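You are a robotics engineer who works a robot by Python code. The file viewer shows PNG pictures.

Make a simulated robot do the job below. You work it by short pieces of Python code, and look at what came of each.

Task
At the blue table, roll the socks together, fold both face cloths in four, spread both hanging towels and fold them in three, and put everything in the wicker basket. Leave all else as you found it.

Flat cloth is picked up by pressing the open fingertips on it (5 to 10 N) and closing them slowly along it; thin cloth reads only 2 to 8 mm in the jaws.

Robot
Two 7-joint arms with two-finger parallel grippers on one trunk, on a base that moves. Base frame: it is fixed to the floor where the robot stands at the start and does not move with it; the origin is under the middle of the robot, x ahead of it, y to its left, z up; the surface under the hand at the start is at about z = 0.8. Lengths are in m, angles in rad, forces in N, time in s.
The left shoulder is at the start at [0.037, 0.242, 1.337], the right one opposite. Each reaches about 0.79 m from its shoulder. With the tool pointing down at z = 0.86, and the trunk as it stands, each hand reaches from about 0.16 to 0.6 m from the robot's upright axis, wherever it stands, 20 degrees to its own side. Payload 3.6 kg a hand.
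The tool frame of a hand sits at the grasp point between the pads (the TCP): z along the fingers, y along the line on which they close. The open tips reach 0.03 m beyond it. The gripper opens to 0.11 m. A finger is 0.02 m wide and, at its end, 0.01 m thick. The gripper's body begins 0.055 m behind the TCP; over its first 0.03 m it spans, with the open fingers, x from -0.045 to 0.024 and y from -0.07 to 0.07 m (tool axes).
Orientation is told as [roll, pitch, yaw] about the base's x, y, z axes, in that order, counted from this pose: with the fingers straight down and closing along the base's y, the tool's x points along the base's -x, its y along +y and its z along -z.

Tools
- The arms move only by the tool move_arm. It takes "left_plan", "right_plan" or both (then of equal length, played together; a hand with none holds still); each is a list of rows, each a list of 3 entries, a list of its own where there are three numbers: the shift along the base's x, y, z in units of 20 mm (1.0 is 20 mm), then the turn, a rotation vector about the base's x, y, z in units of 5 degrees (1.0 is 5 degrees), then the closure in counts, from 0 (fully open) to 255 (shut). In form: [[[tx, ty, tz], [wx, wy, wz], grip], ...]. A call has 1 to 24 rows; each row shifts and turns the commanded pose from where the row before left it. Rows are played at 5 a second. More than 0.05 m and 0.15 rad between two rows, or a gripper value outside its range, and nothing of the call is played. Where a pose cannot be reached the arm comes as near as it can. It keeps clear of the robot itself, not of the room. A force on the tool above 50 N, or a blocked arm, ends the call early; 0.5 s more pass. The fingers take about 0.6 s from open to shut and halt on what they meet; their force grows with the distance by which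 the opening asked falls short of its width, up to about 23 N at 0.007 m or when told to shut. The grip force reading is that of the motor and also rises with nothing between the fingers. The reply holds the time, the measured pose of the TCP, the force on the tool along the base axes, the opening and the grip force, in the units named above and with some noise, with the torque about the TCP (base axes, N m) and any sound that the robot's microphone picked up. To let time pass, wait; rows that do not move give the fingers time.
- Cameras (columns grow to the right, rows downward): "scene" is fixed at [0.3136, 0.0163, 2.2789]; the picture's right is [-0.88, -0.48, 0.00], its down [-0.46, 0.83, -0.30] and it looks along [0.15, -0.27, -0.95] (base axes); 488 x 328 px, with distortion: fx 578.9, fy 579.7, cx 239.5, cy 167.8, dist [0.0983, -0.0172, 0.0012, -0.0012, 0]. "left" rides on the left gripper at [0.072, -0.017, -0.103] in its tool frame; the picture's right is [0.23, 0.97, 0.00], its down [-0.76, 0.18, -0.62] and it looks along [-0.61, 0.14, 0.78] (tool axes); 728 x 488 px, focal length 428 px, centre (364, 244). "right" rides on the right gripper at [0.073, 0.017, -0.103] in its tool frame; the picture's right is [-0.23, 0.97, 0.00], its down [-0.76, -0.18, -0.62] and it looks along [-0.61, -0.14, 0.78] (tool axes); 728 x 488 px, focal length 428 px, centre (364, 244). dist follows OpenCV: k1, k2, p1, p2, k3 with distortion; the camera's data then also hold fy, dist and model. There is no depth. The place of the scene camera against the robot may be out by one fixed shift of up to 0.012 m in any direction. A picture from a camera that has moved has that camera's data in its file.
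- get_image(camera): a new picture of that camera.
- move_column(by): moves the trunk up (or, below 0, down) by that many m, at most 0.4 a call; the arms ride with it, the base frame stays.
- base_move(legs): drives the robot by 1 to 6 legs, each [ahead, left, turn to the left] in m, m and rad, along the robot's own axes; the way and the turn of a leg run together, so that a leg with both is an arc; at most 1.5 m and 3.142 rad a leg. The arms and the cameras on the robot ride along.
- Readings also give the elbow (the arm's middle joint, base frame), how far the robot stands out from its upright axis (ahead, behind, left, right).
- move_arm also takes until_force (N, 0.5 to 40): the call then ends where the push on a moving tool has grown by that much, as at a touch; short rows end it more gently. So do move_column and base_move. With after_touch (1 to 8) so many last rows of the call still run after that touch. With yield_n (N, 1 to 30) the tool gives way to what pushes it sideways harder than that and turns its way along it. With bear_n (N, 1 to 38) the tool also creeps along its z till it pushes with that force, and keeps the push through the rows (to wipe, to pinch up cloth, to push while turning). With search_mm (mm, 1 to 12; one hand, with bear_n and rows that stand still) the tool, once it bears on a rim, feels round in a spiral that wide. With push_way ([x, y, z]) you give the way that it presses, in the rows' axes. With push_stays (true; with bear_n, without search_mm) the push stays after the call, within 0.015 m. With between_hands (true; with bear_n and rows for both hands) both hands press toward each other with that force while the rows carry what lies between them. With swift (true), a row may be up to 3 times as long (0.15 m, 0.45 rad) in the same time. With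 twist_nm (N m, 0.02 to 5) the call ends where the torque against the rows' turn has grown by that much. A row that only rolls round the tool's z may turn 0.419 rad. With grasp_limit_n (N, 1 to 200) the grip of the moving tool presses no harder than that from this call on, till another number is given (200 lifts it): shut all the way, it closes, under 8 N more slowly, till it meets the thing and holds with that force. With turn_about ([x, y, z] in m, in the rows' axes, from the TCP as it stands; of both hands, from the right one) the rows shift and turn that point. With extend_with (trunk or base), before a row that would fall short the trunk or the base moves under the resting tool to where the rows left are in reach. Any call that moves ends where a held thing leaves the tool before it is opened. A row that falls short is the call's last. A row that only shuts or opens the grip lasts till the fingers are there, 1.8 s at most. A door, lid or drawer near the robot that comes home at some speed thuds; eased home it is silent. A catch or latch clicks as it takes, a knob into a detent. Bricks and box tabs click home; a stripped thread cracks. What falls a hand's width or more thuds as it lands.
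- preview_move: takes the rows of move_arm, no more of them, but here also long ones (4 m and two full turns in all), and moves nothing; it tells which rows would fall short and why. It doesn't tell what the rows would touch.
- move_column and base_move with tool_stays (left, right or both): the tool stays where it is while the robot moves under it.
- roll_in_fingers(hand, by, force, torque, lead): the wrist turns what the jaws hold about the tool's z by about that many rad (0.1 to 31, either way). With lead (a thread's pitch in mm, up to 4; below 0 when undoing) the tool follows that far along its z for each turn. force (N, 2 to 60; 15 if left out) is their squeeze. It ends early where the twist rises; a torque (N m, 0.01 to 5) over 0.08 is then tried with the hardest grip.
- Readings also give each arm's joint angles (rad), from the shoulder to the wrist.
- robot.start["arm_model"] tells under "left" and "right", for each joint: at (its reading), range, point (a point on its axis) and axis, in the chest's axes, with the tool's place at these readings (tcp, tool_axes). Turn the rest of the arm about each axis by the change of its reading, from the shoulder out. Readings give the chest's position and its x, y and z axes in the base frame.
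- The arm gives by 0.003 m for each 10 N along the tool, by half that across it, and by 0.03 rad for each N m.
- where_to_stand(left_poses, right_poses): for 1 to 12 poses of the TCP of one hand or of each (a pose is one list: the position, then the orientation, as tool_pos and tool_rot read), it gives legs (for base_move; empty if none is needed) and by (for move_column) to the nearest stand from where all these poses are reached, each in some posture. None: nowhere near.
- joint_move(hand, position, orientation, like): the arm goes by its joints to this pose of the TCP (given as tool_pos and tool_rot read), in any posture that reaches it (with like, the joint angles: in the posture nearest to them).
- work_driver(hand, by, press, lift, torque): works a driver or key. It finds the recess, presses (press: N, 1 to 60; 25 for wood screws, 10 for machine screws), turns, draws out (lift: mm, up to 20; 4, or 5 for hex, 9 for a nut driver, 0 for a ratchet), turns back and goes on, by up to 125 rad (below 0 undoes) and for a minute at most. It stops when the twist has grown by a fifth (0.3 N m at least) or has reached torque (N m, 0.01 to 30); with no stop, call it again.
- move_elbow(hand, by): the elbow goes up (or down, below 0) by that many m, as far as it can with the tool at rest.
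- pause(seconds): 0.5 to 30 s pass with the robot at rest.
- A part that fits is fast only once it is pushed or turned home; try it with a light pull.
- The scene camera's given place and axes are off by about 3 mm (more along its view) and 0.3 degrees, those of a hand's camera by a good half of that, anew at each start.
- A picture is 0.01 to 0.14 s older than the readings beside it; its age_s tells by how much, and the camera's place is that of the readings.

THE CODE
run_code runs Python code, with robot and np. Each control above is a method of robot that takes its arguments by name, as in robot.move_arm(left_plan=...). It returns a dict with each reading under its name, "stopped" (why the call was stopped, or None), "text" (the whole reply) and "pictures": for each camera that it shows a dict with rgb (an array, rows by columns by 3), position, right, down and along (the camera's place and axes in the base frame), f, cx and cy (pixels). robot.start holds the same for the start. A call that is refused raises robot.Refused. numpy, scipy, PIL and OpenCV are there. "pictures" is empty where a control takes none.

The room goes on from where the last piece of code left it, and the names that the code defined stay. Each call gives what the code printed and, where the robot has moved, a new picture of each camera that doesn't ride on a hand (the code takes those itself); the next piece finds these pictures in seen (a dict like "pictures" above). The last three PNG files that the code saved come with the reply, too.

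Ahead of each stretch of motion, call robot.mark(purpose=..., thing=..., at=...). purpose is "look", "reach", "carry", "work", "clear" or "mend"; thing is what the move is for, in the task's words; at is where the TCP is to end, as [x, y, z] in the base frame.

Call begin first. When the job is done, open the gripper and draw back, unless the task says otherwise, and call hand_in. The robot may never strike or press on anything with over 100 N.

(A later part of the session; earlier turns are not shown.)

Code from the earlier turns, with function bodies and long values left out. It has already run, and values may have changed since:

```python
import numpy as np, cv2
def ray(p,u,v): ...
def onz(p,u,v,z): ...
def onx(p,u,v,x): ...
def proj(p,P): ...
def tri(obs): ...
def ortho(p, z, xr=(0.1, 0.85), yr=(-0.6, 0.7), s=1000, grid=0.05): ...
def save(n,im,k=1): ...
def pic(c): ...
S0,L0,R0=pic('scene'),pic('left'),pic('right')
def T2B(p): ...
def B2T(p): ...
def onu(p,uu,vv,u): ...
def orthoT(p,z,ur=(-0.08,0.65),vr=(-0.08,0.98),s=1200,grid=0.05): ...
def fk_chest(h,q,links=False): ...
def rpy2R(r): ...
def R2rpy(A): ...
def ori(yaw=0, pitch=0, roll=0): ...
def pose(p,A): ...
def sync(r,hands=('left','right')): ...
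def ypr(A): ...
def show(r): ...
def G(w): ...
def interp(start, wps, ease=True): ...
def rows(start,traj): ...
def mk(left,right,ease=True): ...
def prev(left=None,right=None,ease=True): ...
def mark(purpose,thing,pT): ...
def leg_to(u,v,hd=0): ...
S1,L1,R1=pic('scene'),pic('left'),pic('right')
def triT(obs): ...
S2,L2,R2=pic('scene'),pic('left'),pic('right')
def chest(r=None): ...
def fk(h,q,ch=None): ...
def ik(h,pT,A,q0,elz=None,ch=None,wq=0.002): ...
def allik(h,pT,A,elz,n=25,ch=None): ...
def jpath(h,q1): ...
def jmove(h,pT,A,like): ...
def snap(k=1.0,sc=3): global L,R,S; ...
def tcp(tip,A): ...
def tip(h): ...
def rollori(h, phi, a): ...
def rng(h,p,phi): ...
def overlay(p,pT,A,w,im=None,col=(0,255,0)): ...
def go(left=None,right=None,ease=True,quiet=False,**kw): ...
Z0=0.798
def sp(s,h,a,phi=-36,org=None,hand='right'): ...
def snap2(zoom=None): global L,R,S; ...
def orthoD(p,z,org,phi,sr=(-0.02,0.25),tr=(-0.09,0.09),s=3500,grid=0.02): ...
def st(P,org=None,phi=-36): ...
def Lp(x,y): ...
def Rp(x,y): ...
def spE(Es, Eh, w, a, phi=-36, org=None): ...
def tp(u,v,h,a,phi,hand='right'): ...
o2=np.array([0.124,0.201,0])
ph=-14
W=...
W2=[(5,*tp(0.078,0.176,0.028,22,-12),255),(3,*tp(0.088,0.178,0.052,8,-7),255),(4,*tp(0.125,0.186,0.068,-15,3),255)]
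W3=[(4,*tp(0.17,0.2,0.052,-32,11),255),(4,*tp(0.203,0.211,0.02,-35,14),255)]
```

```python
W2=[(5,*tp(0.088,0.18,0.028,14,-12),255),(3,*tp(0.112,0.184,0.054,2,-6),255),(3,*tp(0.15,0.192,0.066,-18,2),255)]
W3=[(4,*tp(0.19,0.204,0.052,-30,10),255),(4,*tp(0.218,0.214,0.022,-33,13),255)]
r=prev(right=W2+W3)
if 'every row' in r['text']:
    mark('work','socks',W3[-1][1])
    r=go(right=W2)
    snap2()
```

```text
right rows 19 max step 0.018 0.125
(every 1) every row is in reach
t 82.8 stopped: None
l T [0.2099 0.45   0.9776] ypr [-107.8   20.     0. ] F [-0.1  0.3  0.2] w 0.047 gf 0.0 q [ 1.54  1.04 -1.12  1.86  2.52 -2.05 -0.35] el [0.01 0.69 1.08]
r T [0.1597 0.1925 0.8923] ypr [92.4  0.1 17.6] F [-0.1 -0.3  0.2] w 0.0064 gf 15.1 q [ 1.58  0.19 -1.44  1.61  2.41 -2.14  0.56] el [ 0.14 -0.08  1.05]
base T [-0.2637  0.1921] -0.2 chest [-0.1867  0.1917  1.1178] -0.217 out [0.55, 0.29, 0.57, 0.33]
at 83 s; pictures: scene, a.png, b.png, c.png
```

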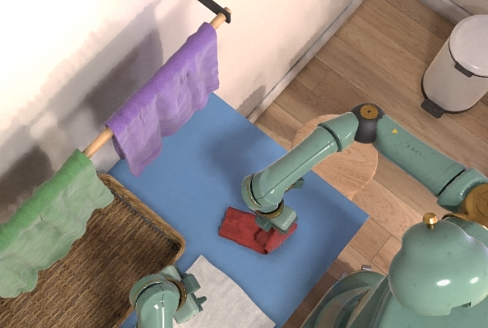

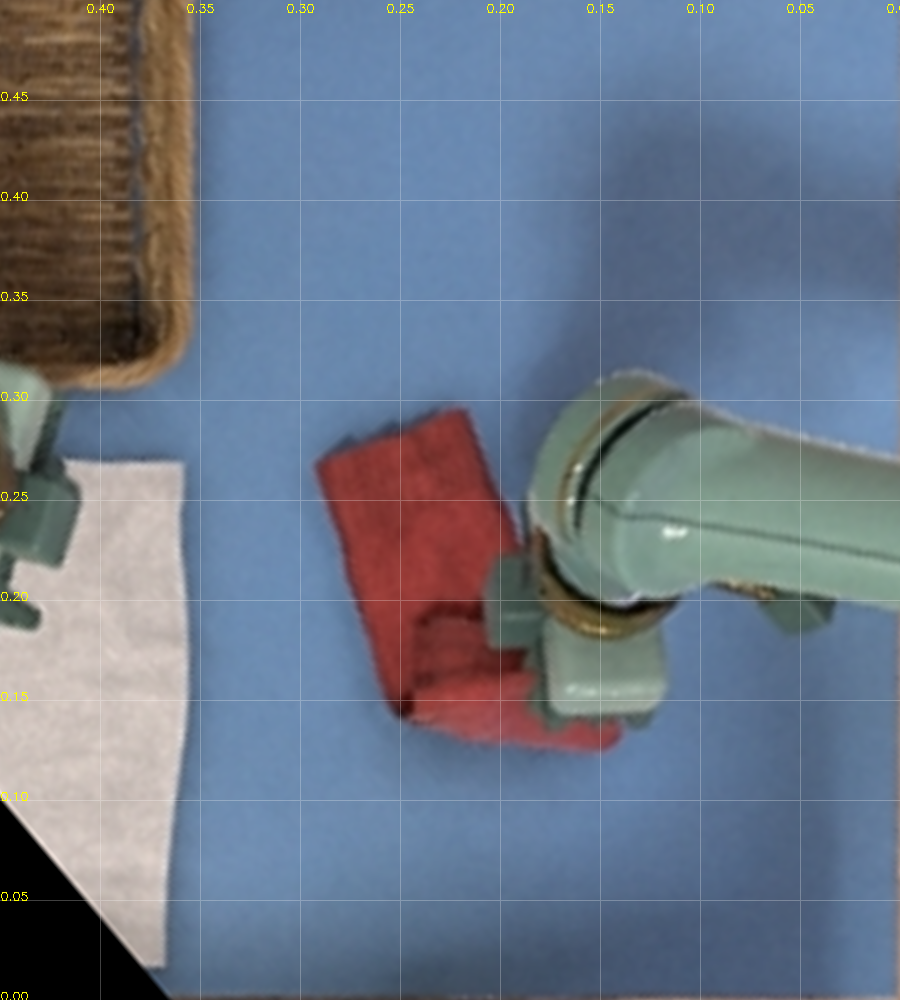

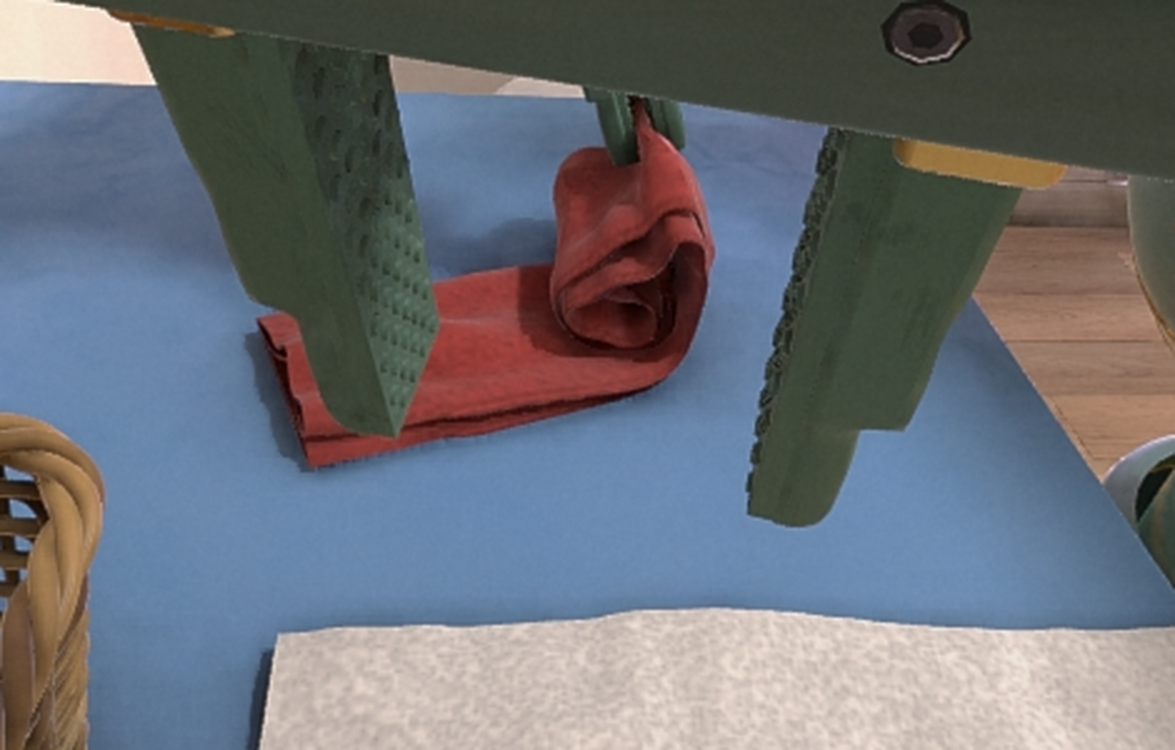

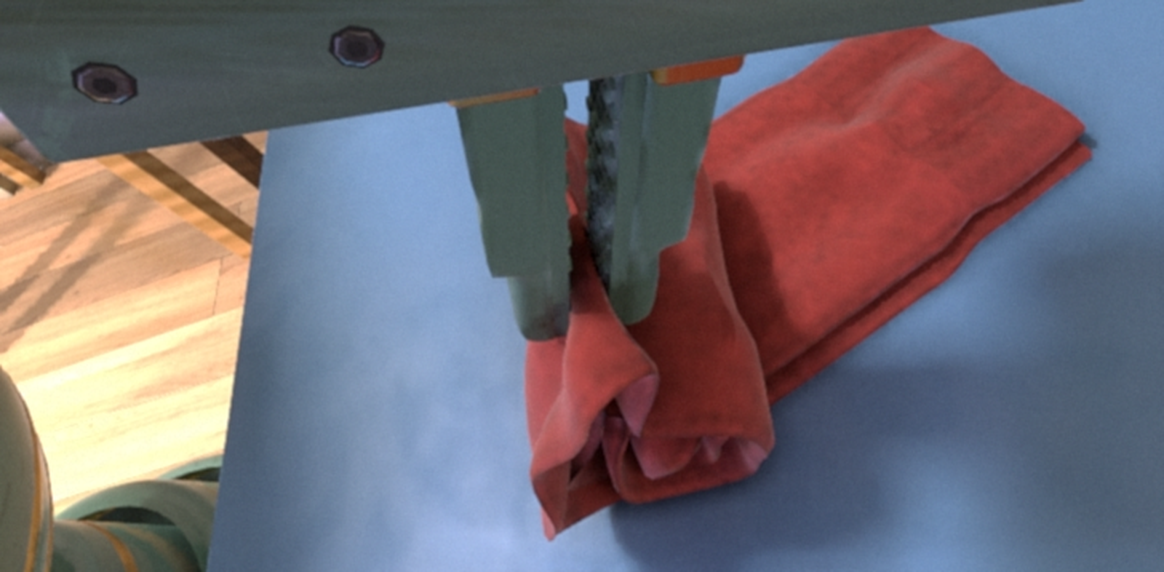

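```python
for aa in (-32,-28,-24,-20):
    W3=[(3,*tp(0.195,0.207,0.062,-28,10),255),(3,*tp(0.228,0.219,0.046,aa,14),255),(3,*tp(0.243,0.226,0.026,aa,15),255)]
    r=prev(right=W3)
    if 'every row' in r['text']: break
print(aa)
r=go(right=W3); snap2()
```

```text
right rows 9 max step 0.022 0.074
(every 1) right hand would fall short: row 8, 9 (row 8: joint 2 at its end (1 is at the shoulder); short by 0.011 m and 0.0 rad; the last pose is in reach with the trunk moved by -0.15 m; with extend_with the robot looks for a place from which the rows are in reach)
right rows 9 max step 0.022 0.074
(every 1) every row is in reach
-28
t 85.3 stopped: None
l T [0.2098 0.45   0.9776] ypr [-107.8   20.     0. ] F [-0.2  0.2  0. ] w 0.047 gf 0.1 q [ 1.54  1.04 -1.12  1.86  2.52 -2.05 -0.35] el [0.01 0.69 1.08]
r T [0.2569 0.2295 0.85  ] ypr [105.1   0.   27.4] F [ 0.  -0.6  0.2] w 0.0067 gf 15.8 q [ 1.57 -0.35 -1.42  0.38  2.44 -2.43 -0.15] el [0.11 0.08 1.06]
base T [-0.2637  0.1921] -0.2 chest [-0.1867  0.1917  1.1178] -0.217 out [0.66, 0.29, 0.57, 0.31]
at 85 s; pictures: scene, a.png, b.png, c.png
```

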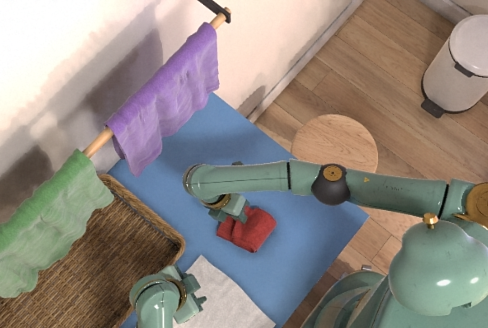

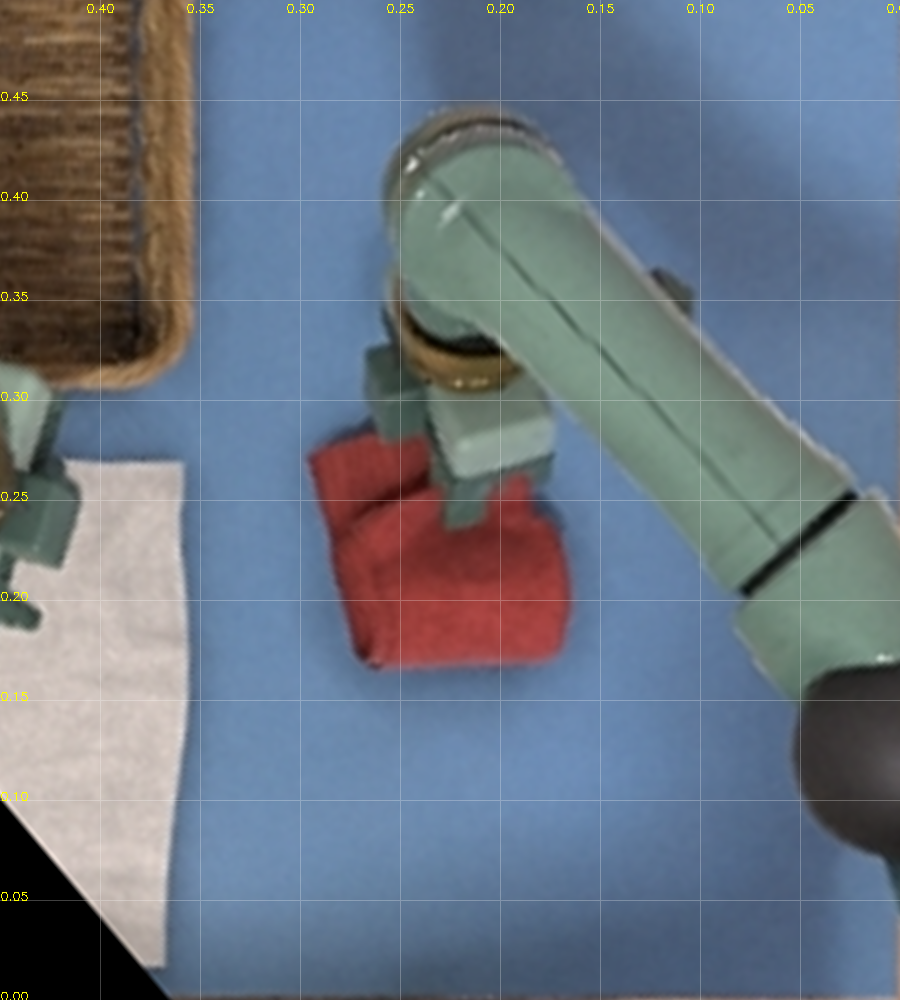

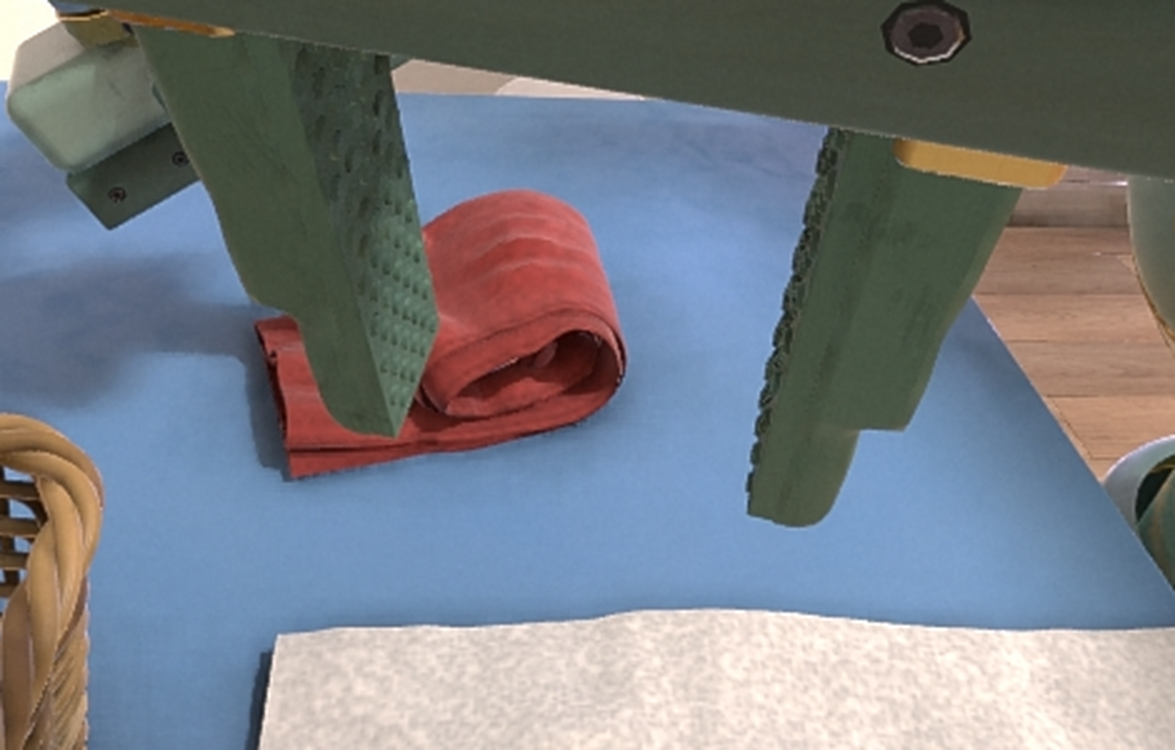

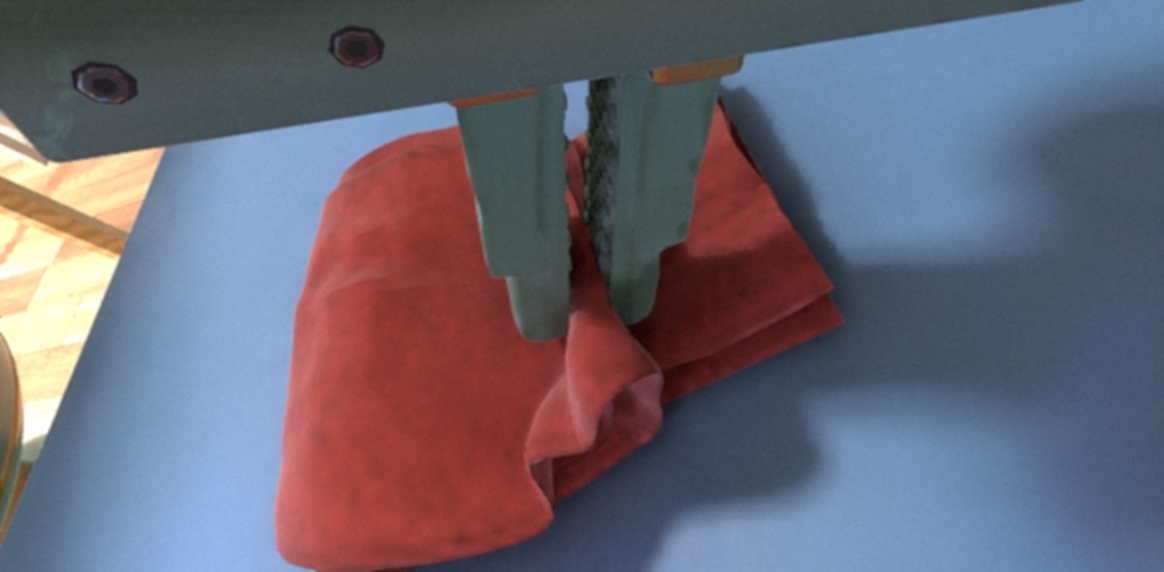

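```python
W=[(3,*tp(0.242,0.226,0.031,-26,15),G(0.024)),(3,*tp(0.248,0.227,0.07,-16,15),G(0.034)),(5,*tp(0.2,0.218,0.095,8,12),G(0.065))]
_=prev(right=W)
mark('work','socks',W[-1][1])
r=go(right=W)
snap2()
save('a',np.hstack([orthoT(R,Z0+0.02,(0.1,0.34),(0.12,0.32),3000,0.02),orthoT(L,Z0+0.02,(0.1,0.34),(0.12,0.32),3000,0.02)]))
```

```text
right rows 11 max step 0.019 0.084
(every 1) every row is in reach
t 88.1 stopped: None
l T [0.21   0.45   0.9774] ypr [-107.8   20.     0. ] F [-0.   0.1  0.1] w 0.047 gf 0.1 q [ 1.54  1.04 -1.12  1.86  2.52 -2.05 -0.35] el [0.01 0.69 1.08]
r T [0.1966 0.2177 0.9218] ypr [102.2   0.1  -8.3] F [-0.1  0.4  0. ] w 0.0655 gf 0.1 q [ 1.63  0.16 -1.41  1.76  2.01 -2.1   0.48] el [ 0.14 -0.07  1.07]
base T [-0.2637  0.1921] -0.2 chest [-0.1863  0.1916  1.1174] -0.217 out [0.55, 0.29, 0.57, 0.32]
at 88 s; pictures: scene, b.png, c.png, a.png
```

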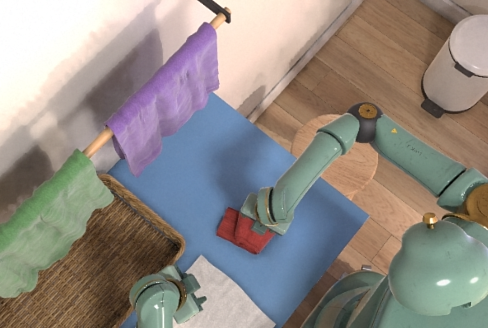

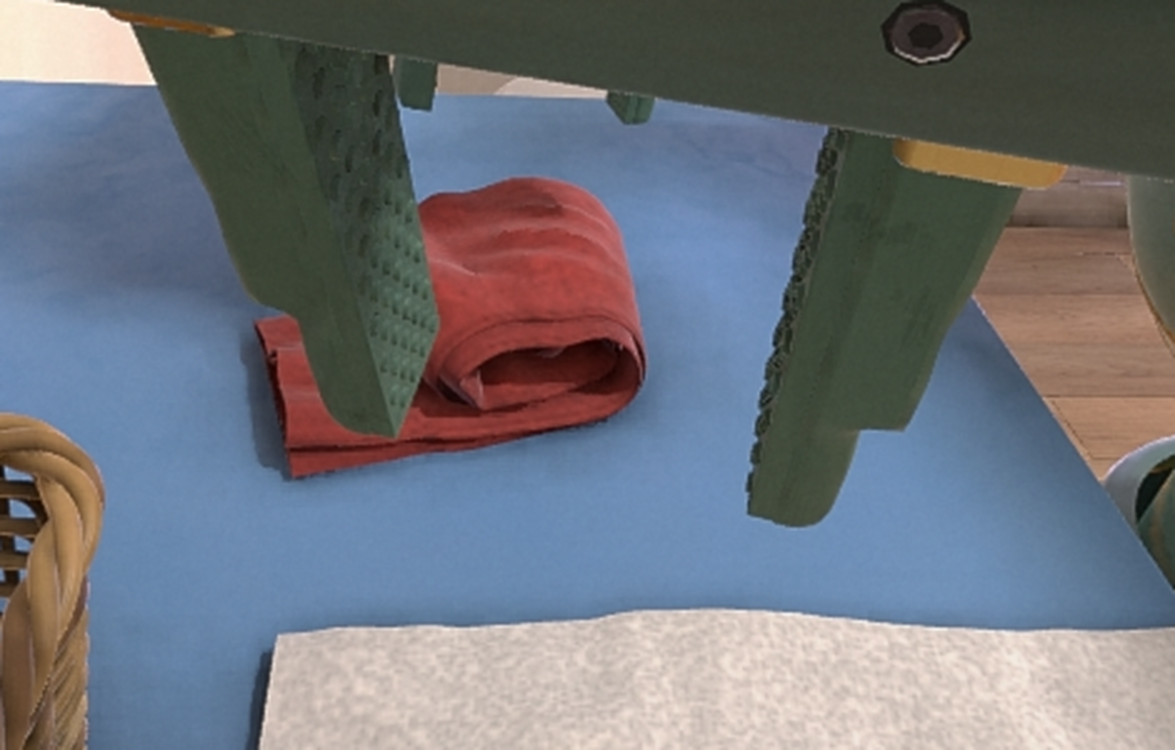

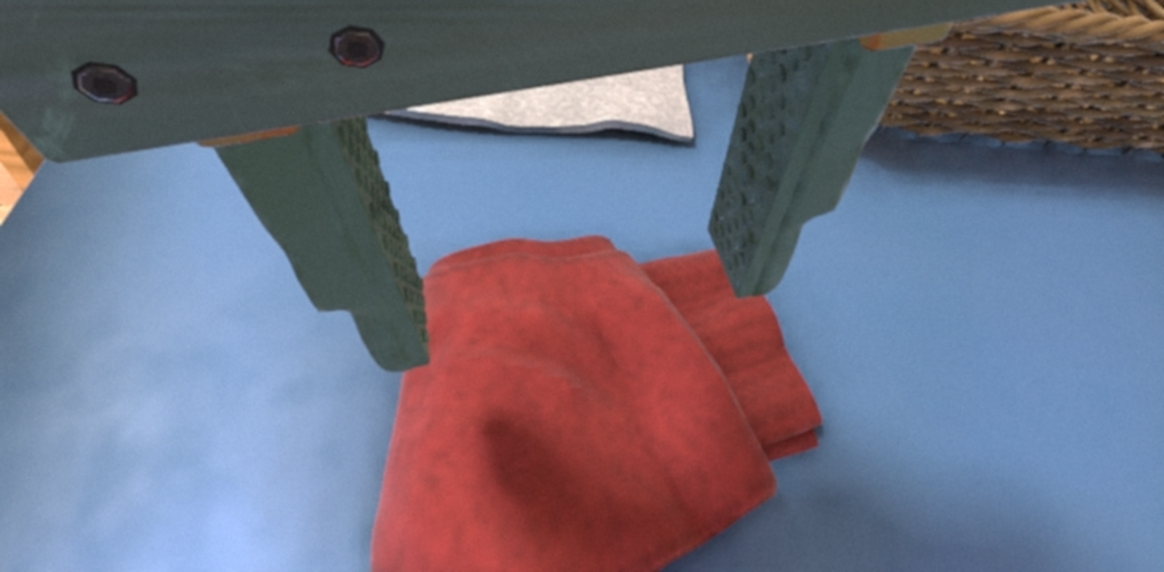

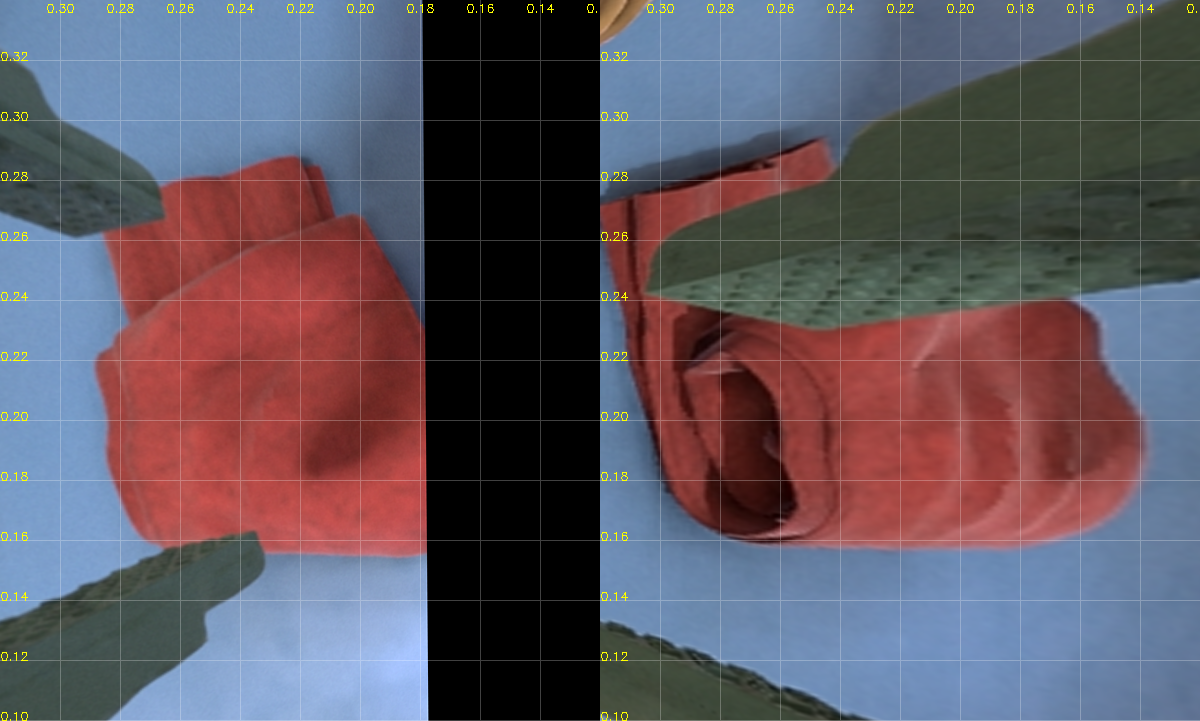

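```python
o2=np.array([0.157,0.219,0]); ph=3
W=[(5,*spE(-0.018,0.042,0.066,33,ph,o2)),(3,*spE(-0.011,0.0075,0.064,35,ph,o2)),(2,*spE(0.003,0.0075,0.052,35,ph,o2)),(5,*spE(0.02,0.014,0.012,35,ph,o2)),(3,None,None,255)]
W2=[(6,*tp(0.095,0.197,0.028,14,2),255),(3,*tp(0.115,0.201,0.056,2,6),255),(3,*tp(0.152,0.21,0.072,-16,12),255)]
W3=[(3,*tp(0.197,0.224,0.068,-24,18),255),(3,*tp(0.228,0.235,0.048,-24,22),255)]
r=prev(right=W+W2+W3)
mark('work','socks',W[-2][1])
r=go(right=W)
snap2()
```

```text
right rows 36 max step 0.02 0.11
(every 2) every row is in reach
t 92.1 stopped: None
l T [0.2097 0.4499 0.9776] ypr [-107.8   20.     0. ] F [-0.2  0.1  0.2] w 0.047 gf 0.1 q [ 1.54  1.04 -1.12  1.86  2.52 -2.05 -0.35] el [0.01 0.69 1.08]
r T [0.1649 0.2197 0.8407] ypr [ 93.1  -0.3 -35.5] F [-0.5  0.5  2.7] w 0.0129 gf 15.1 q [ 1.51  0.13 -1.75  2.03  1.36 -2.1   1.01] el [ 0.13 -0.06  1.02]
base T [-0.2637  0.1921] -0.2 chest [-0.1869  0.1916  1.118 ] -0.216 out [0.55, 0.29, 0.57, 0.32]
at 92 s; pictures: scene, a.png, b.png, c.png
```

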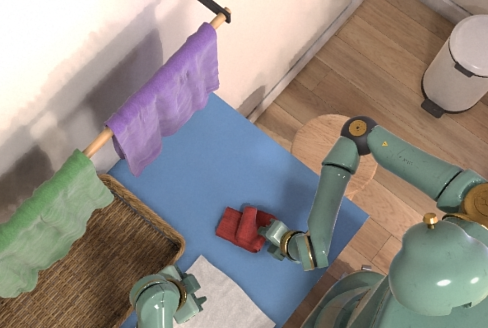

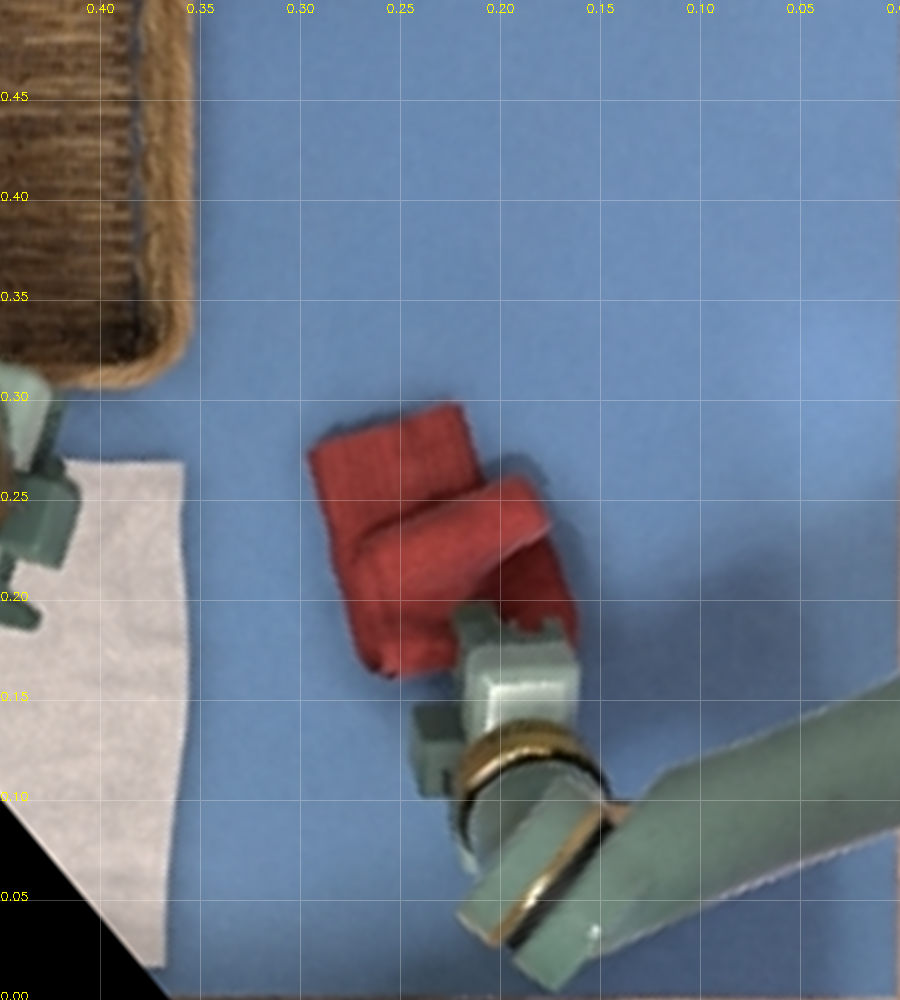

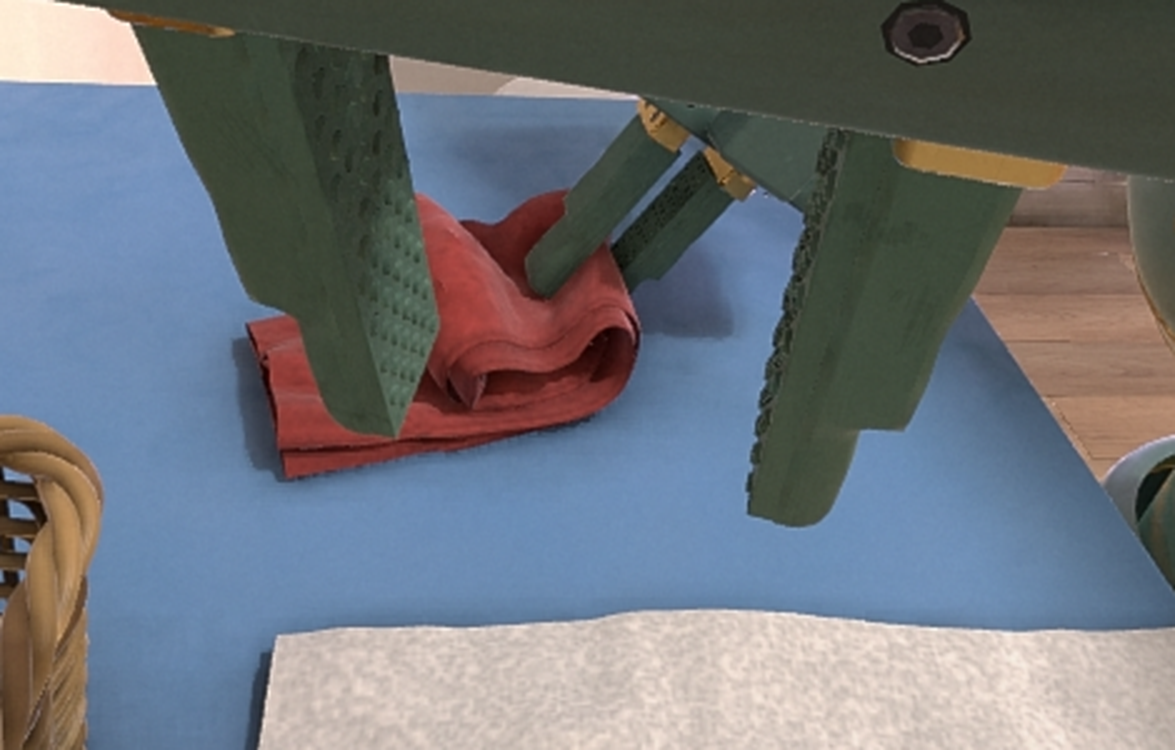

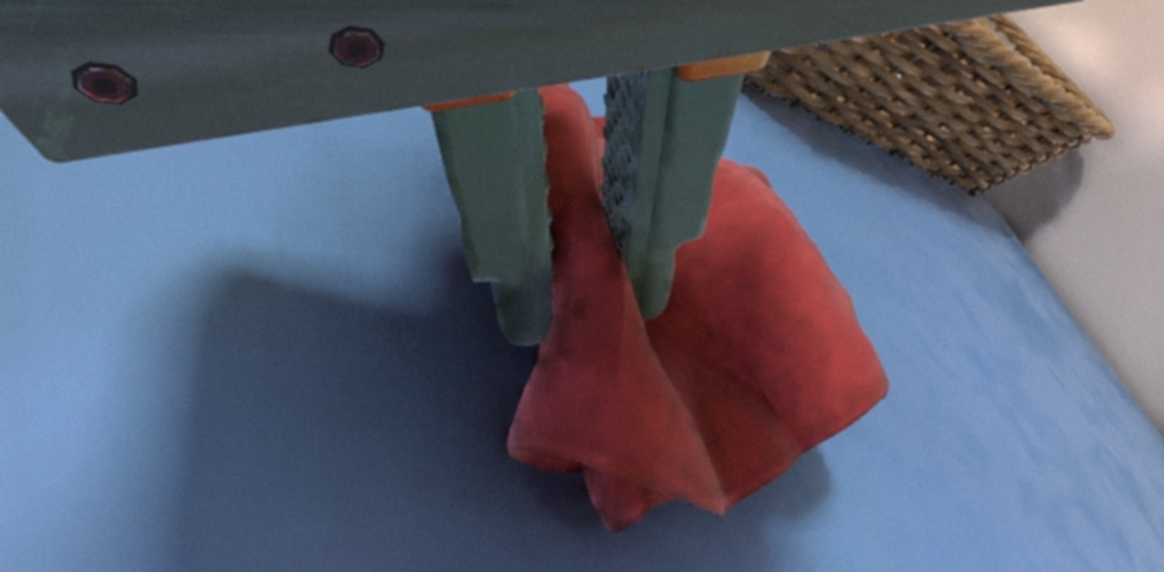

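```python
mark('work','socks',W3[-1][1])
r=go(right=W2+W3)
snap2()
```

```text
t 96.3 stopped: None
l T [0.2099 0.45   0.9776] ypr [-107.8   20.     0. ] F [-0.   0.1  0. ] w 0.047 gf 0.1 q [ 1.54  1.04 -1.12  1.86  2.52 -2.05 -0.35] el [0.01 0.69 1.08]
r T [0.2401 0.2402 0.8729] ypr [112.    0.1  23.4] F [-0.6 -0.6  0.6] w 0.0126 gf 13.5 q [ 1.6  -0.22 -1.46  0.77  2.48 -2.4  -0.03] el [0.12 0.05 1.06]
base T [-0.2637  0.1921] -0.2 chest [-0.1868  0.1917  1.1182] -0.216 out [0.64, 0.29, 0.57, 0.3]
at 96 s; pictures: scene, a.png, b.png, c.png
```

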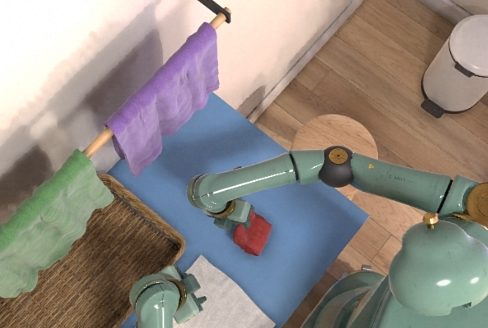

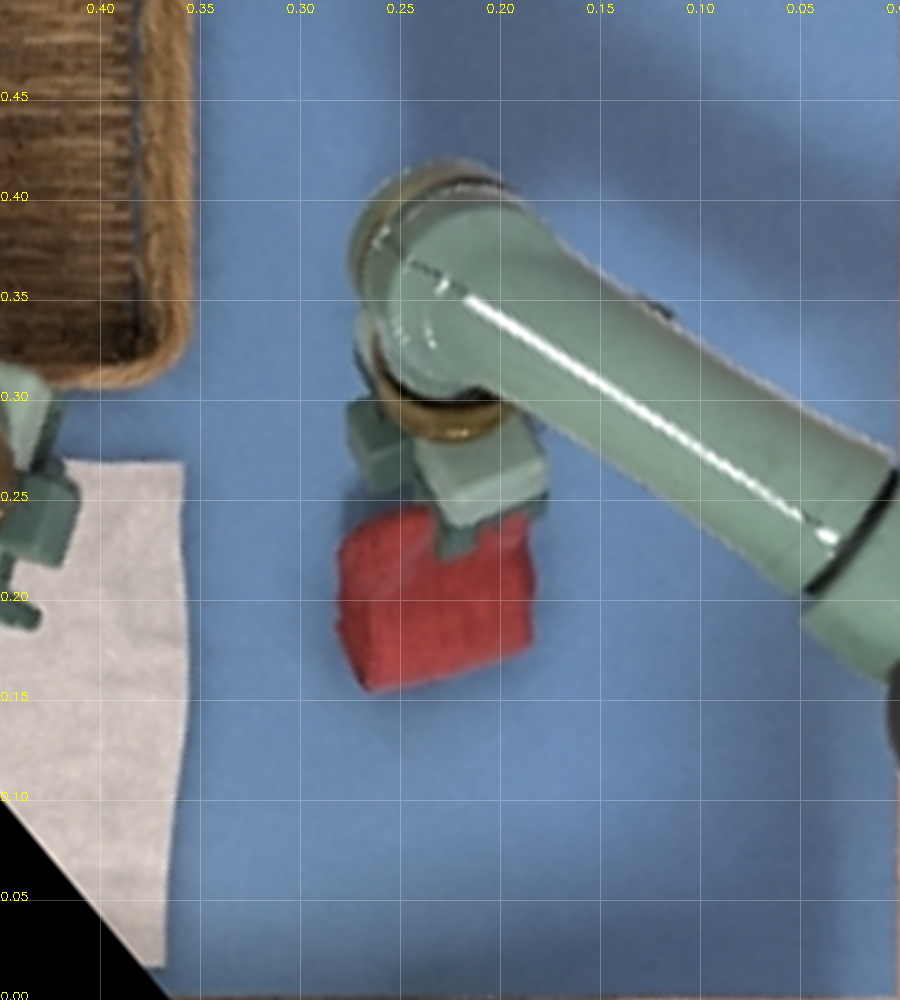

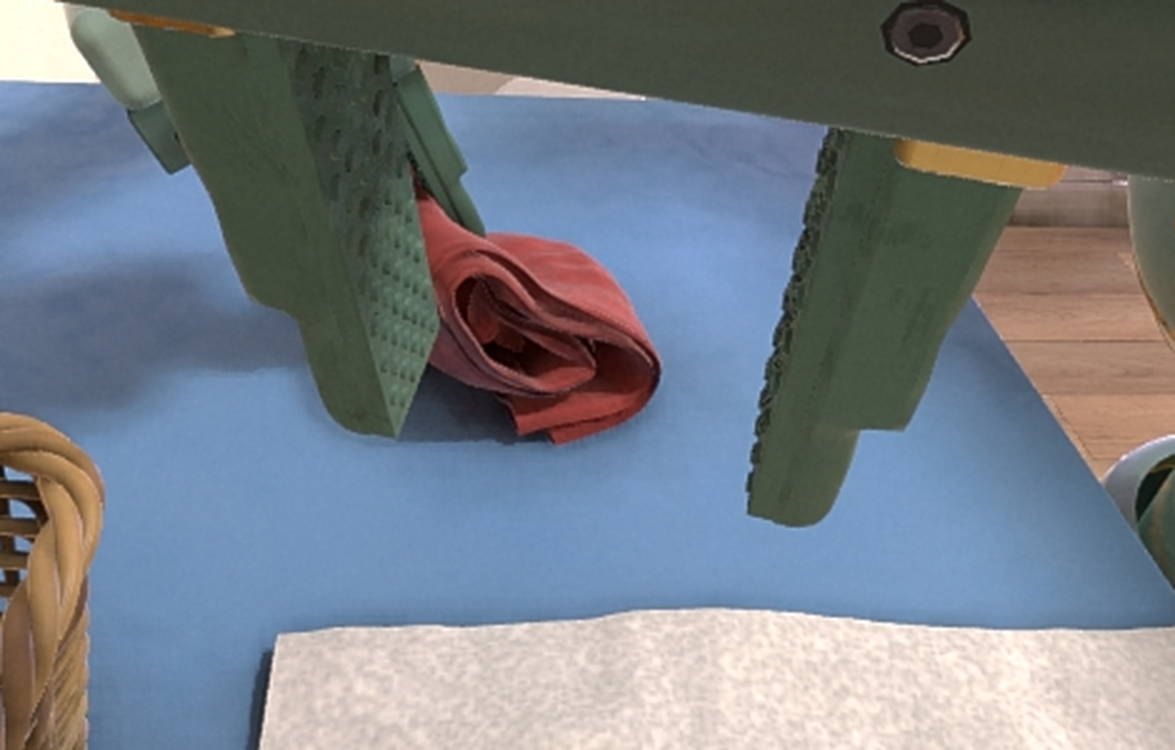

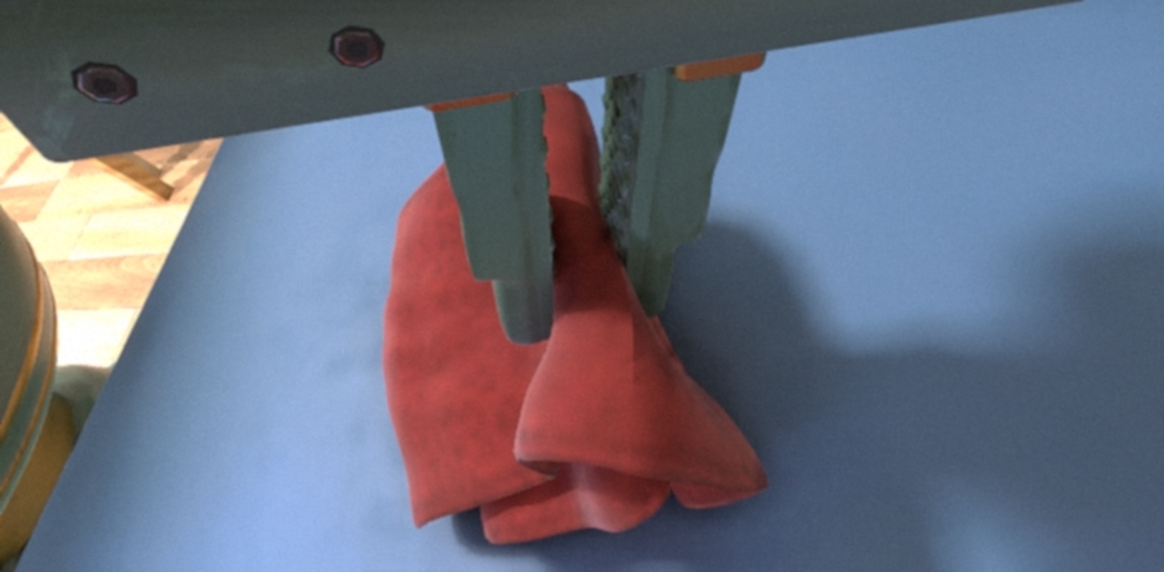

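```python
W=[(2,*tp(0.231,0.236,0.036,-24,22),255),(3,*tp(0.229,0.235,0.04,-24,22),G(0.032)),(3,*tp(0.238,0.238,0.078,-16,21),G(0.042)),(5,*tp(0.208,0.23,0.10,0,17),G(0.105))]
_=prev(right=W)
mark('clear','socks',W[-1][1])
r=go(right=W)
snap2()
save('a',np.hstack([orthoT(R,Z0+0.025,(0.1,0.34),(0.12,0.32),3000,0.02),orthoT(L,Z0+0.025,(0.1,0.34),(0.12,0.32),3000,0.02)]))
```

```text
right rows 13 max step 0.017 0.058
(every 1) every row is in reach
t 99.4 stopped: None
l T [0.21   0.45   0.9774] ypr [-107.8   20.     0. ] F [-0.   0.1  0.2] w 0.047 gf 0.1 q [ 1.54  1.04 -1.12  1.86  2.52 -2.05 -0.35] el [0.01 0.69 1.08]
r T [0.2089 0.2297 0.9276] ypr [107.2   0.2  -0.5] F [-0.2 -0.  -0.1] w 0.105 gf 0.1 q [ 1.64  0.09 -1.39  1.56  2.16 -2.14  0.31] el [ 0.14 -0.05  1.08]
base T [-0.2637  0.1921] -0.2 chest [-0.187   0.1916  1.1187] -0.216 out [0.55, 0.29, 0.57, 0.31]
at 99 s; pictures: scene, b.png, c.png, a.png
```

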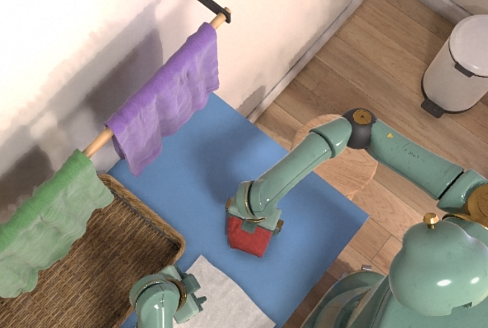

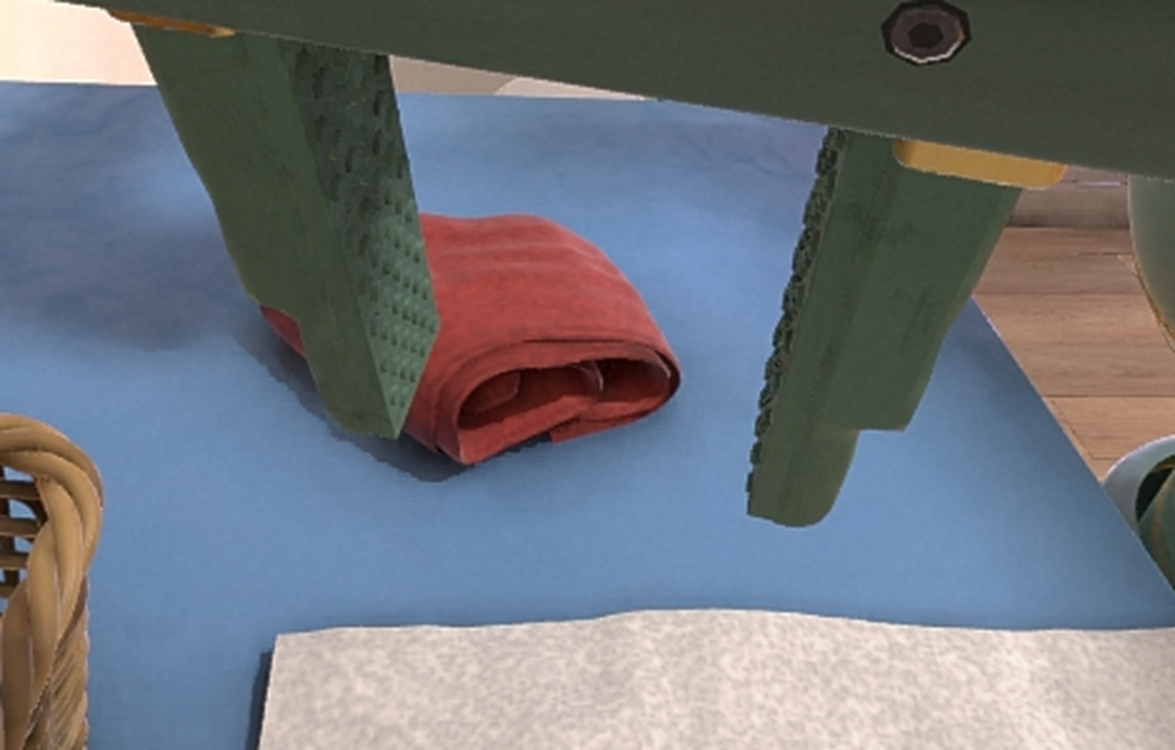

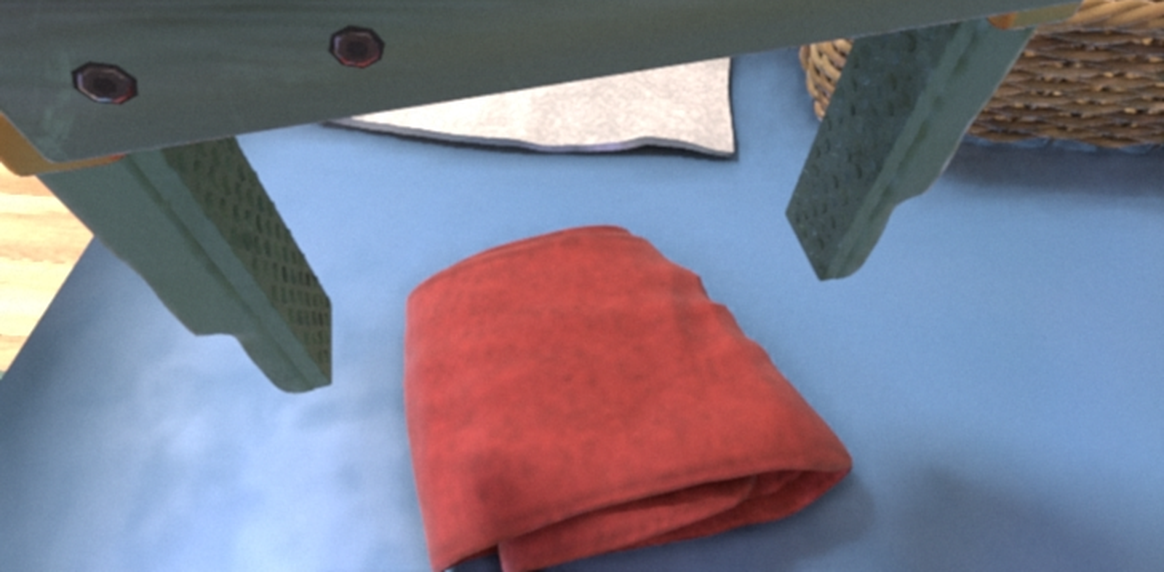

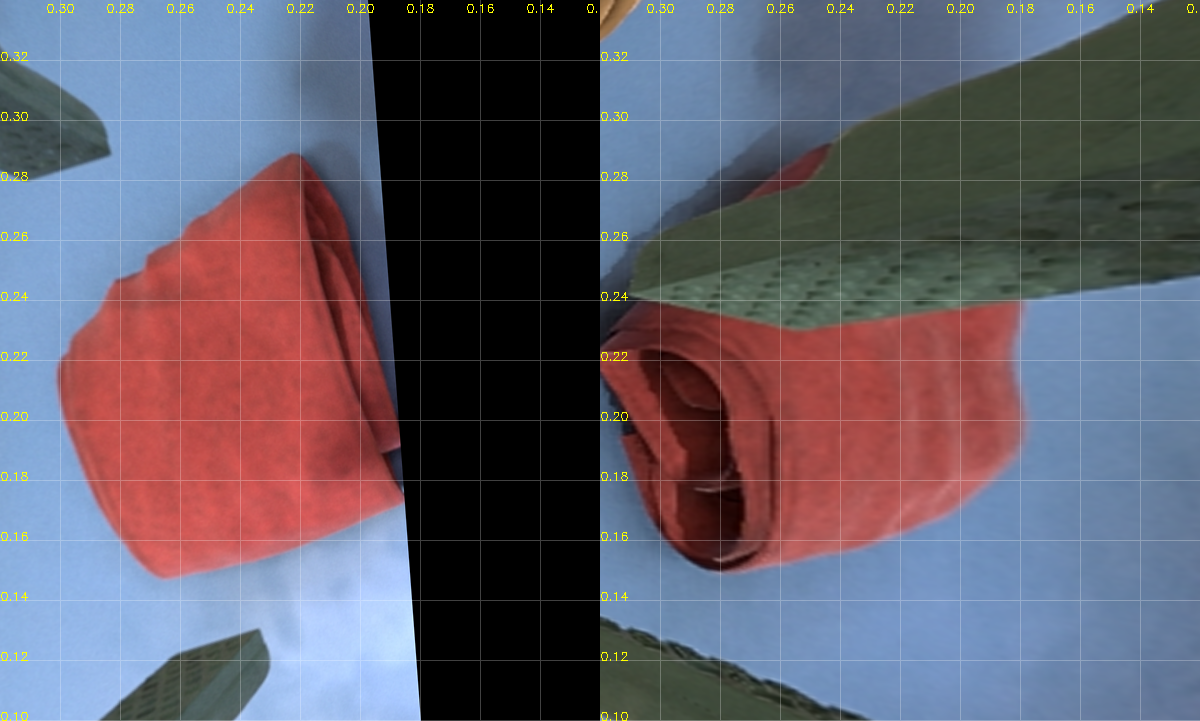

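```python
for z in (0.88,0.90):
    ims=[orthoT(p,z,(0.25,0.66),(0.3,0.96),1100,0.05) for p in (L0,L1,S1,L2)]
    save('a' if z==0.88 else 'b',np.vstack([np.hstack(ims[:2]),np.hstack(ims[2:])]))
ims=[orthoT(p,0.805,(0.25,0.66),(0.3,0.96),1100,0.05) for p in (L0,L1,S1,L)]
save('c',np.vstack([np.hstack(ims[:2]),np.hstack(ims[2:])]))
```

```text
at 99 s; pictures: a.png, b.png, c.png
```

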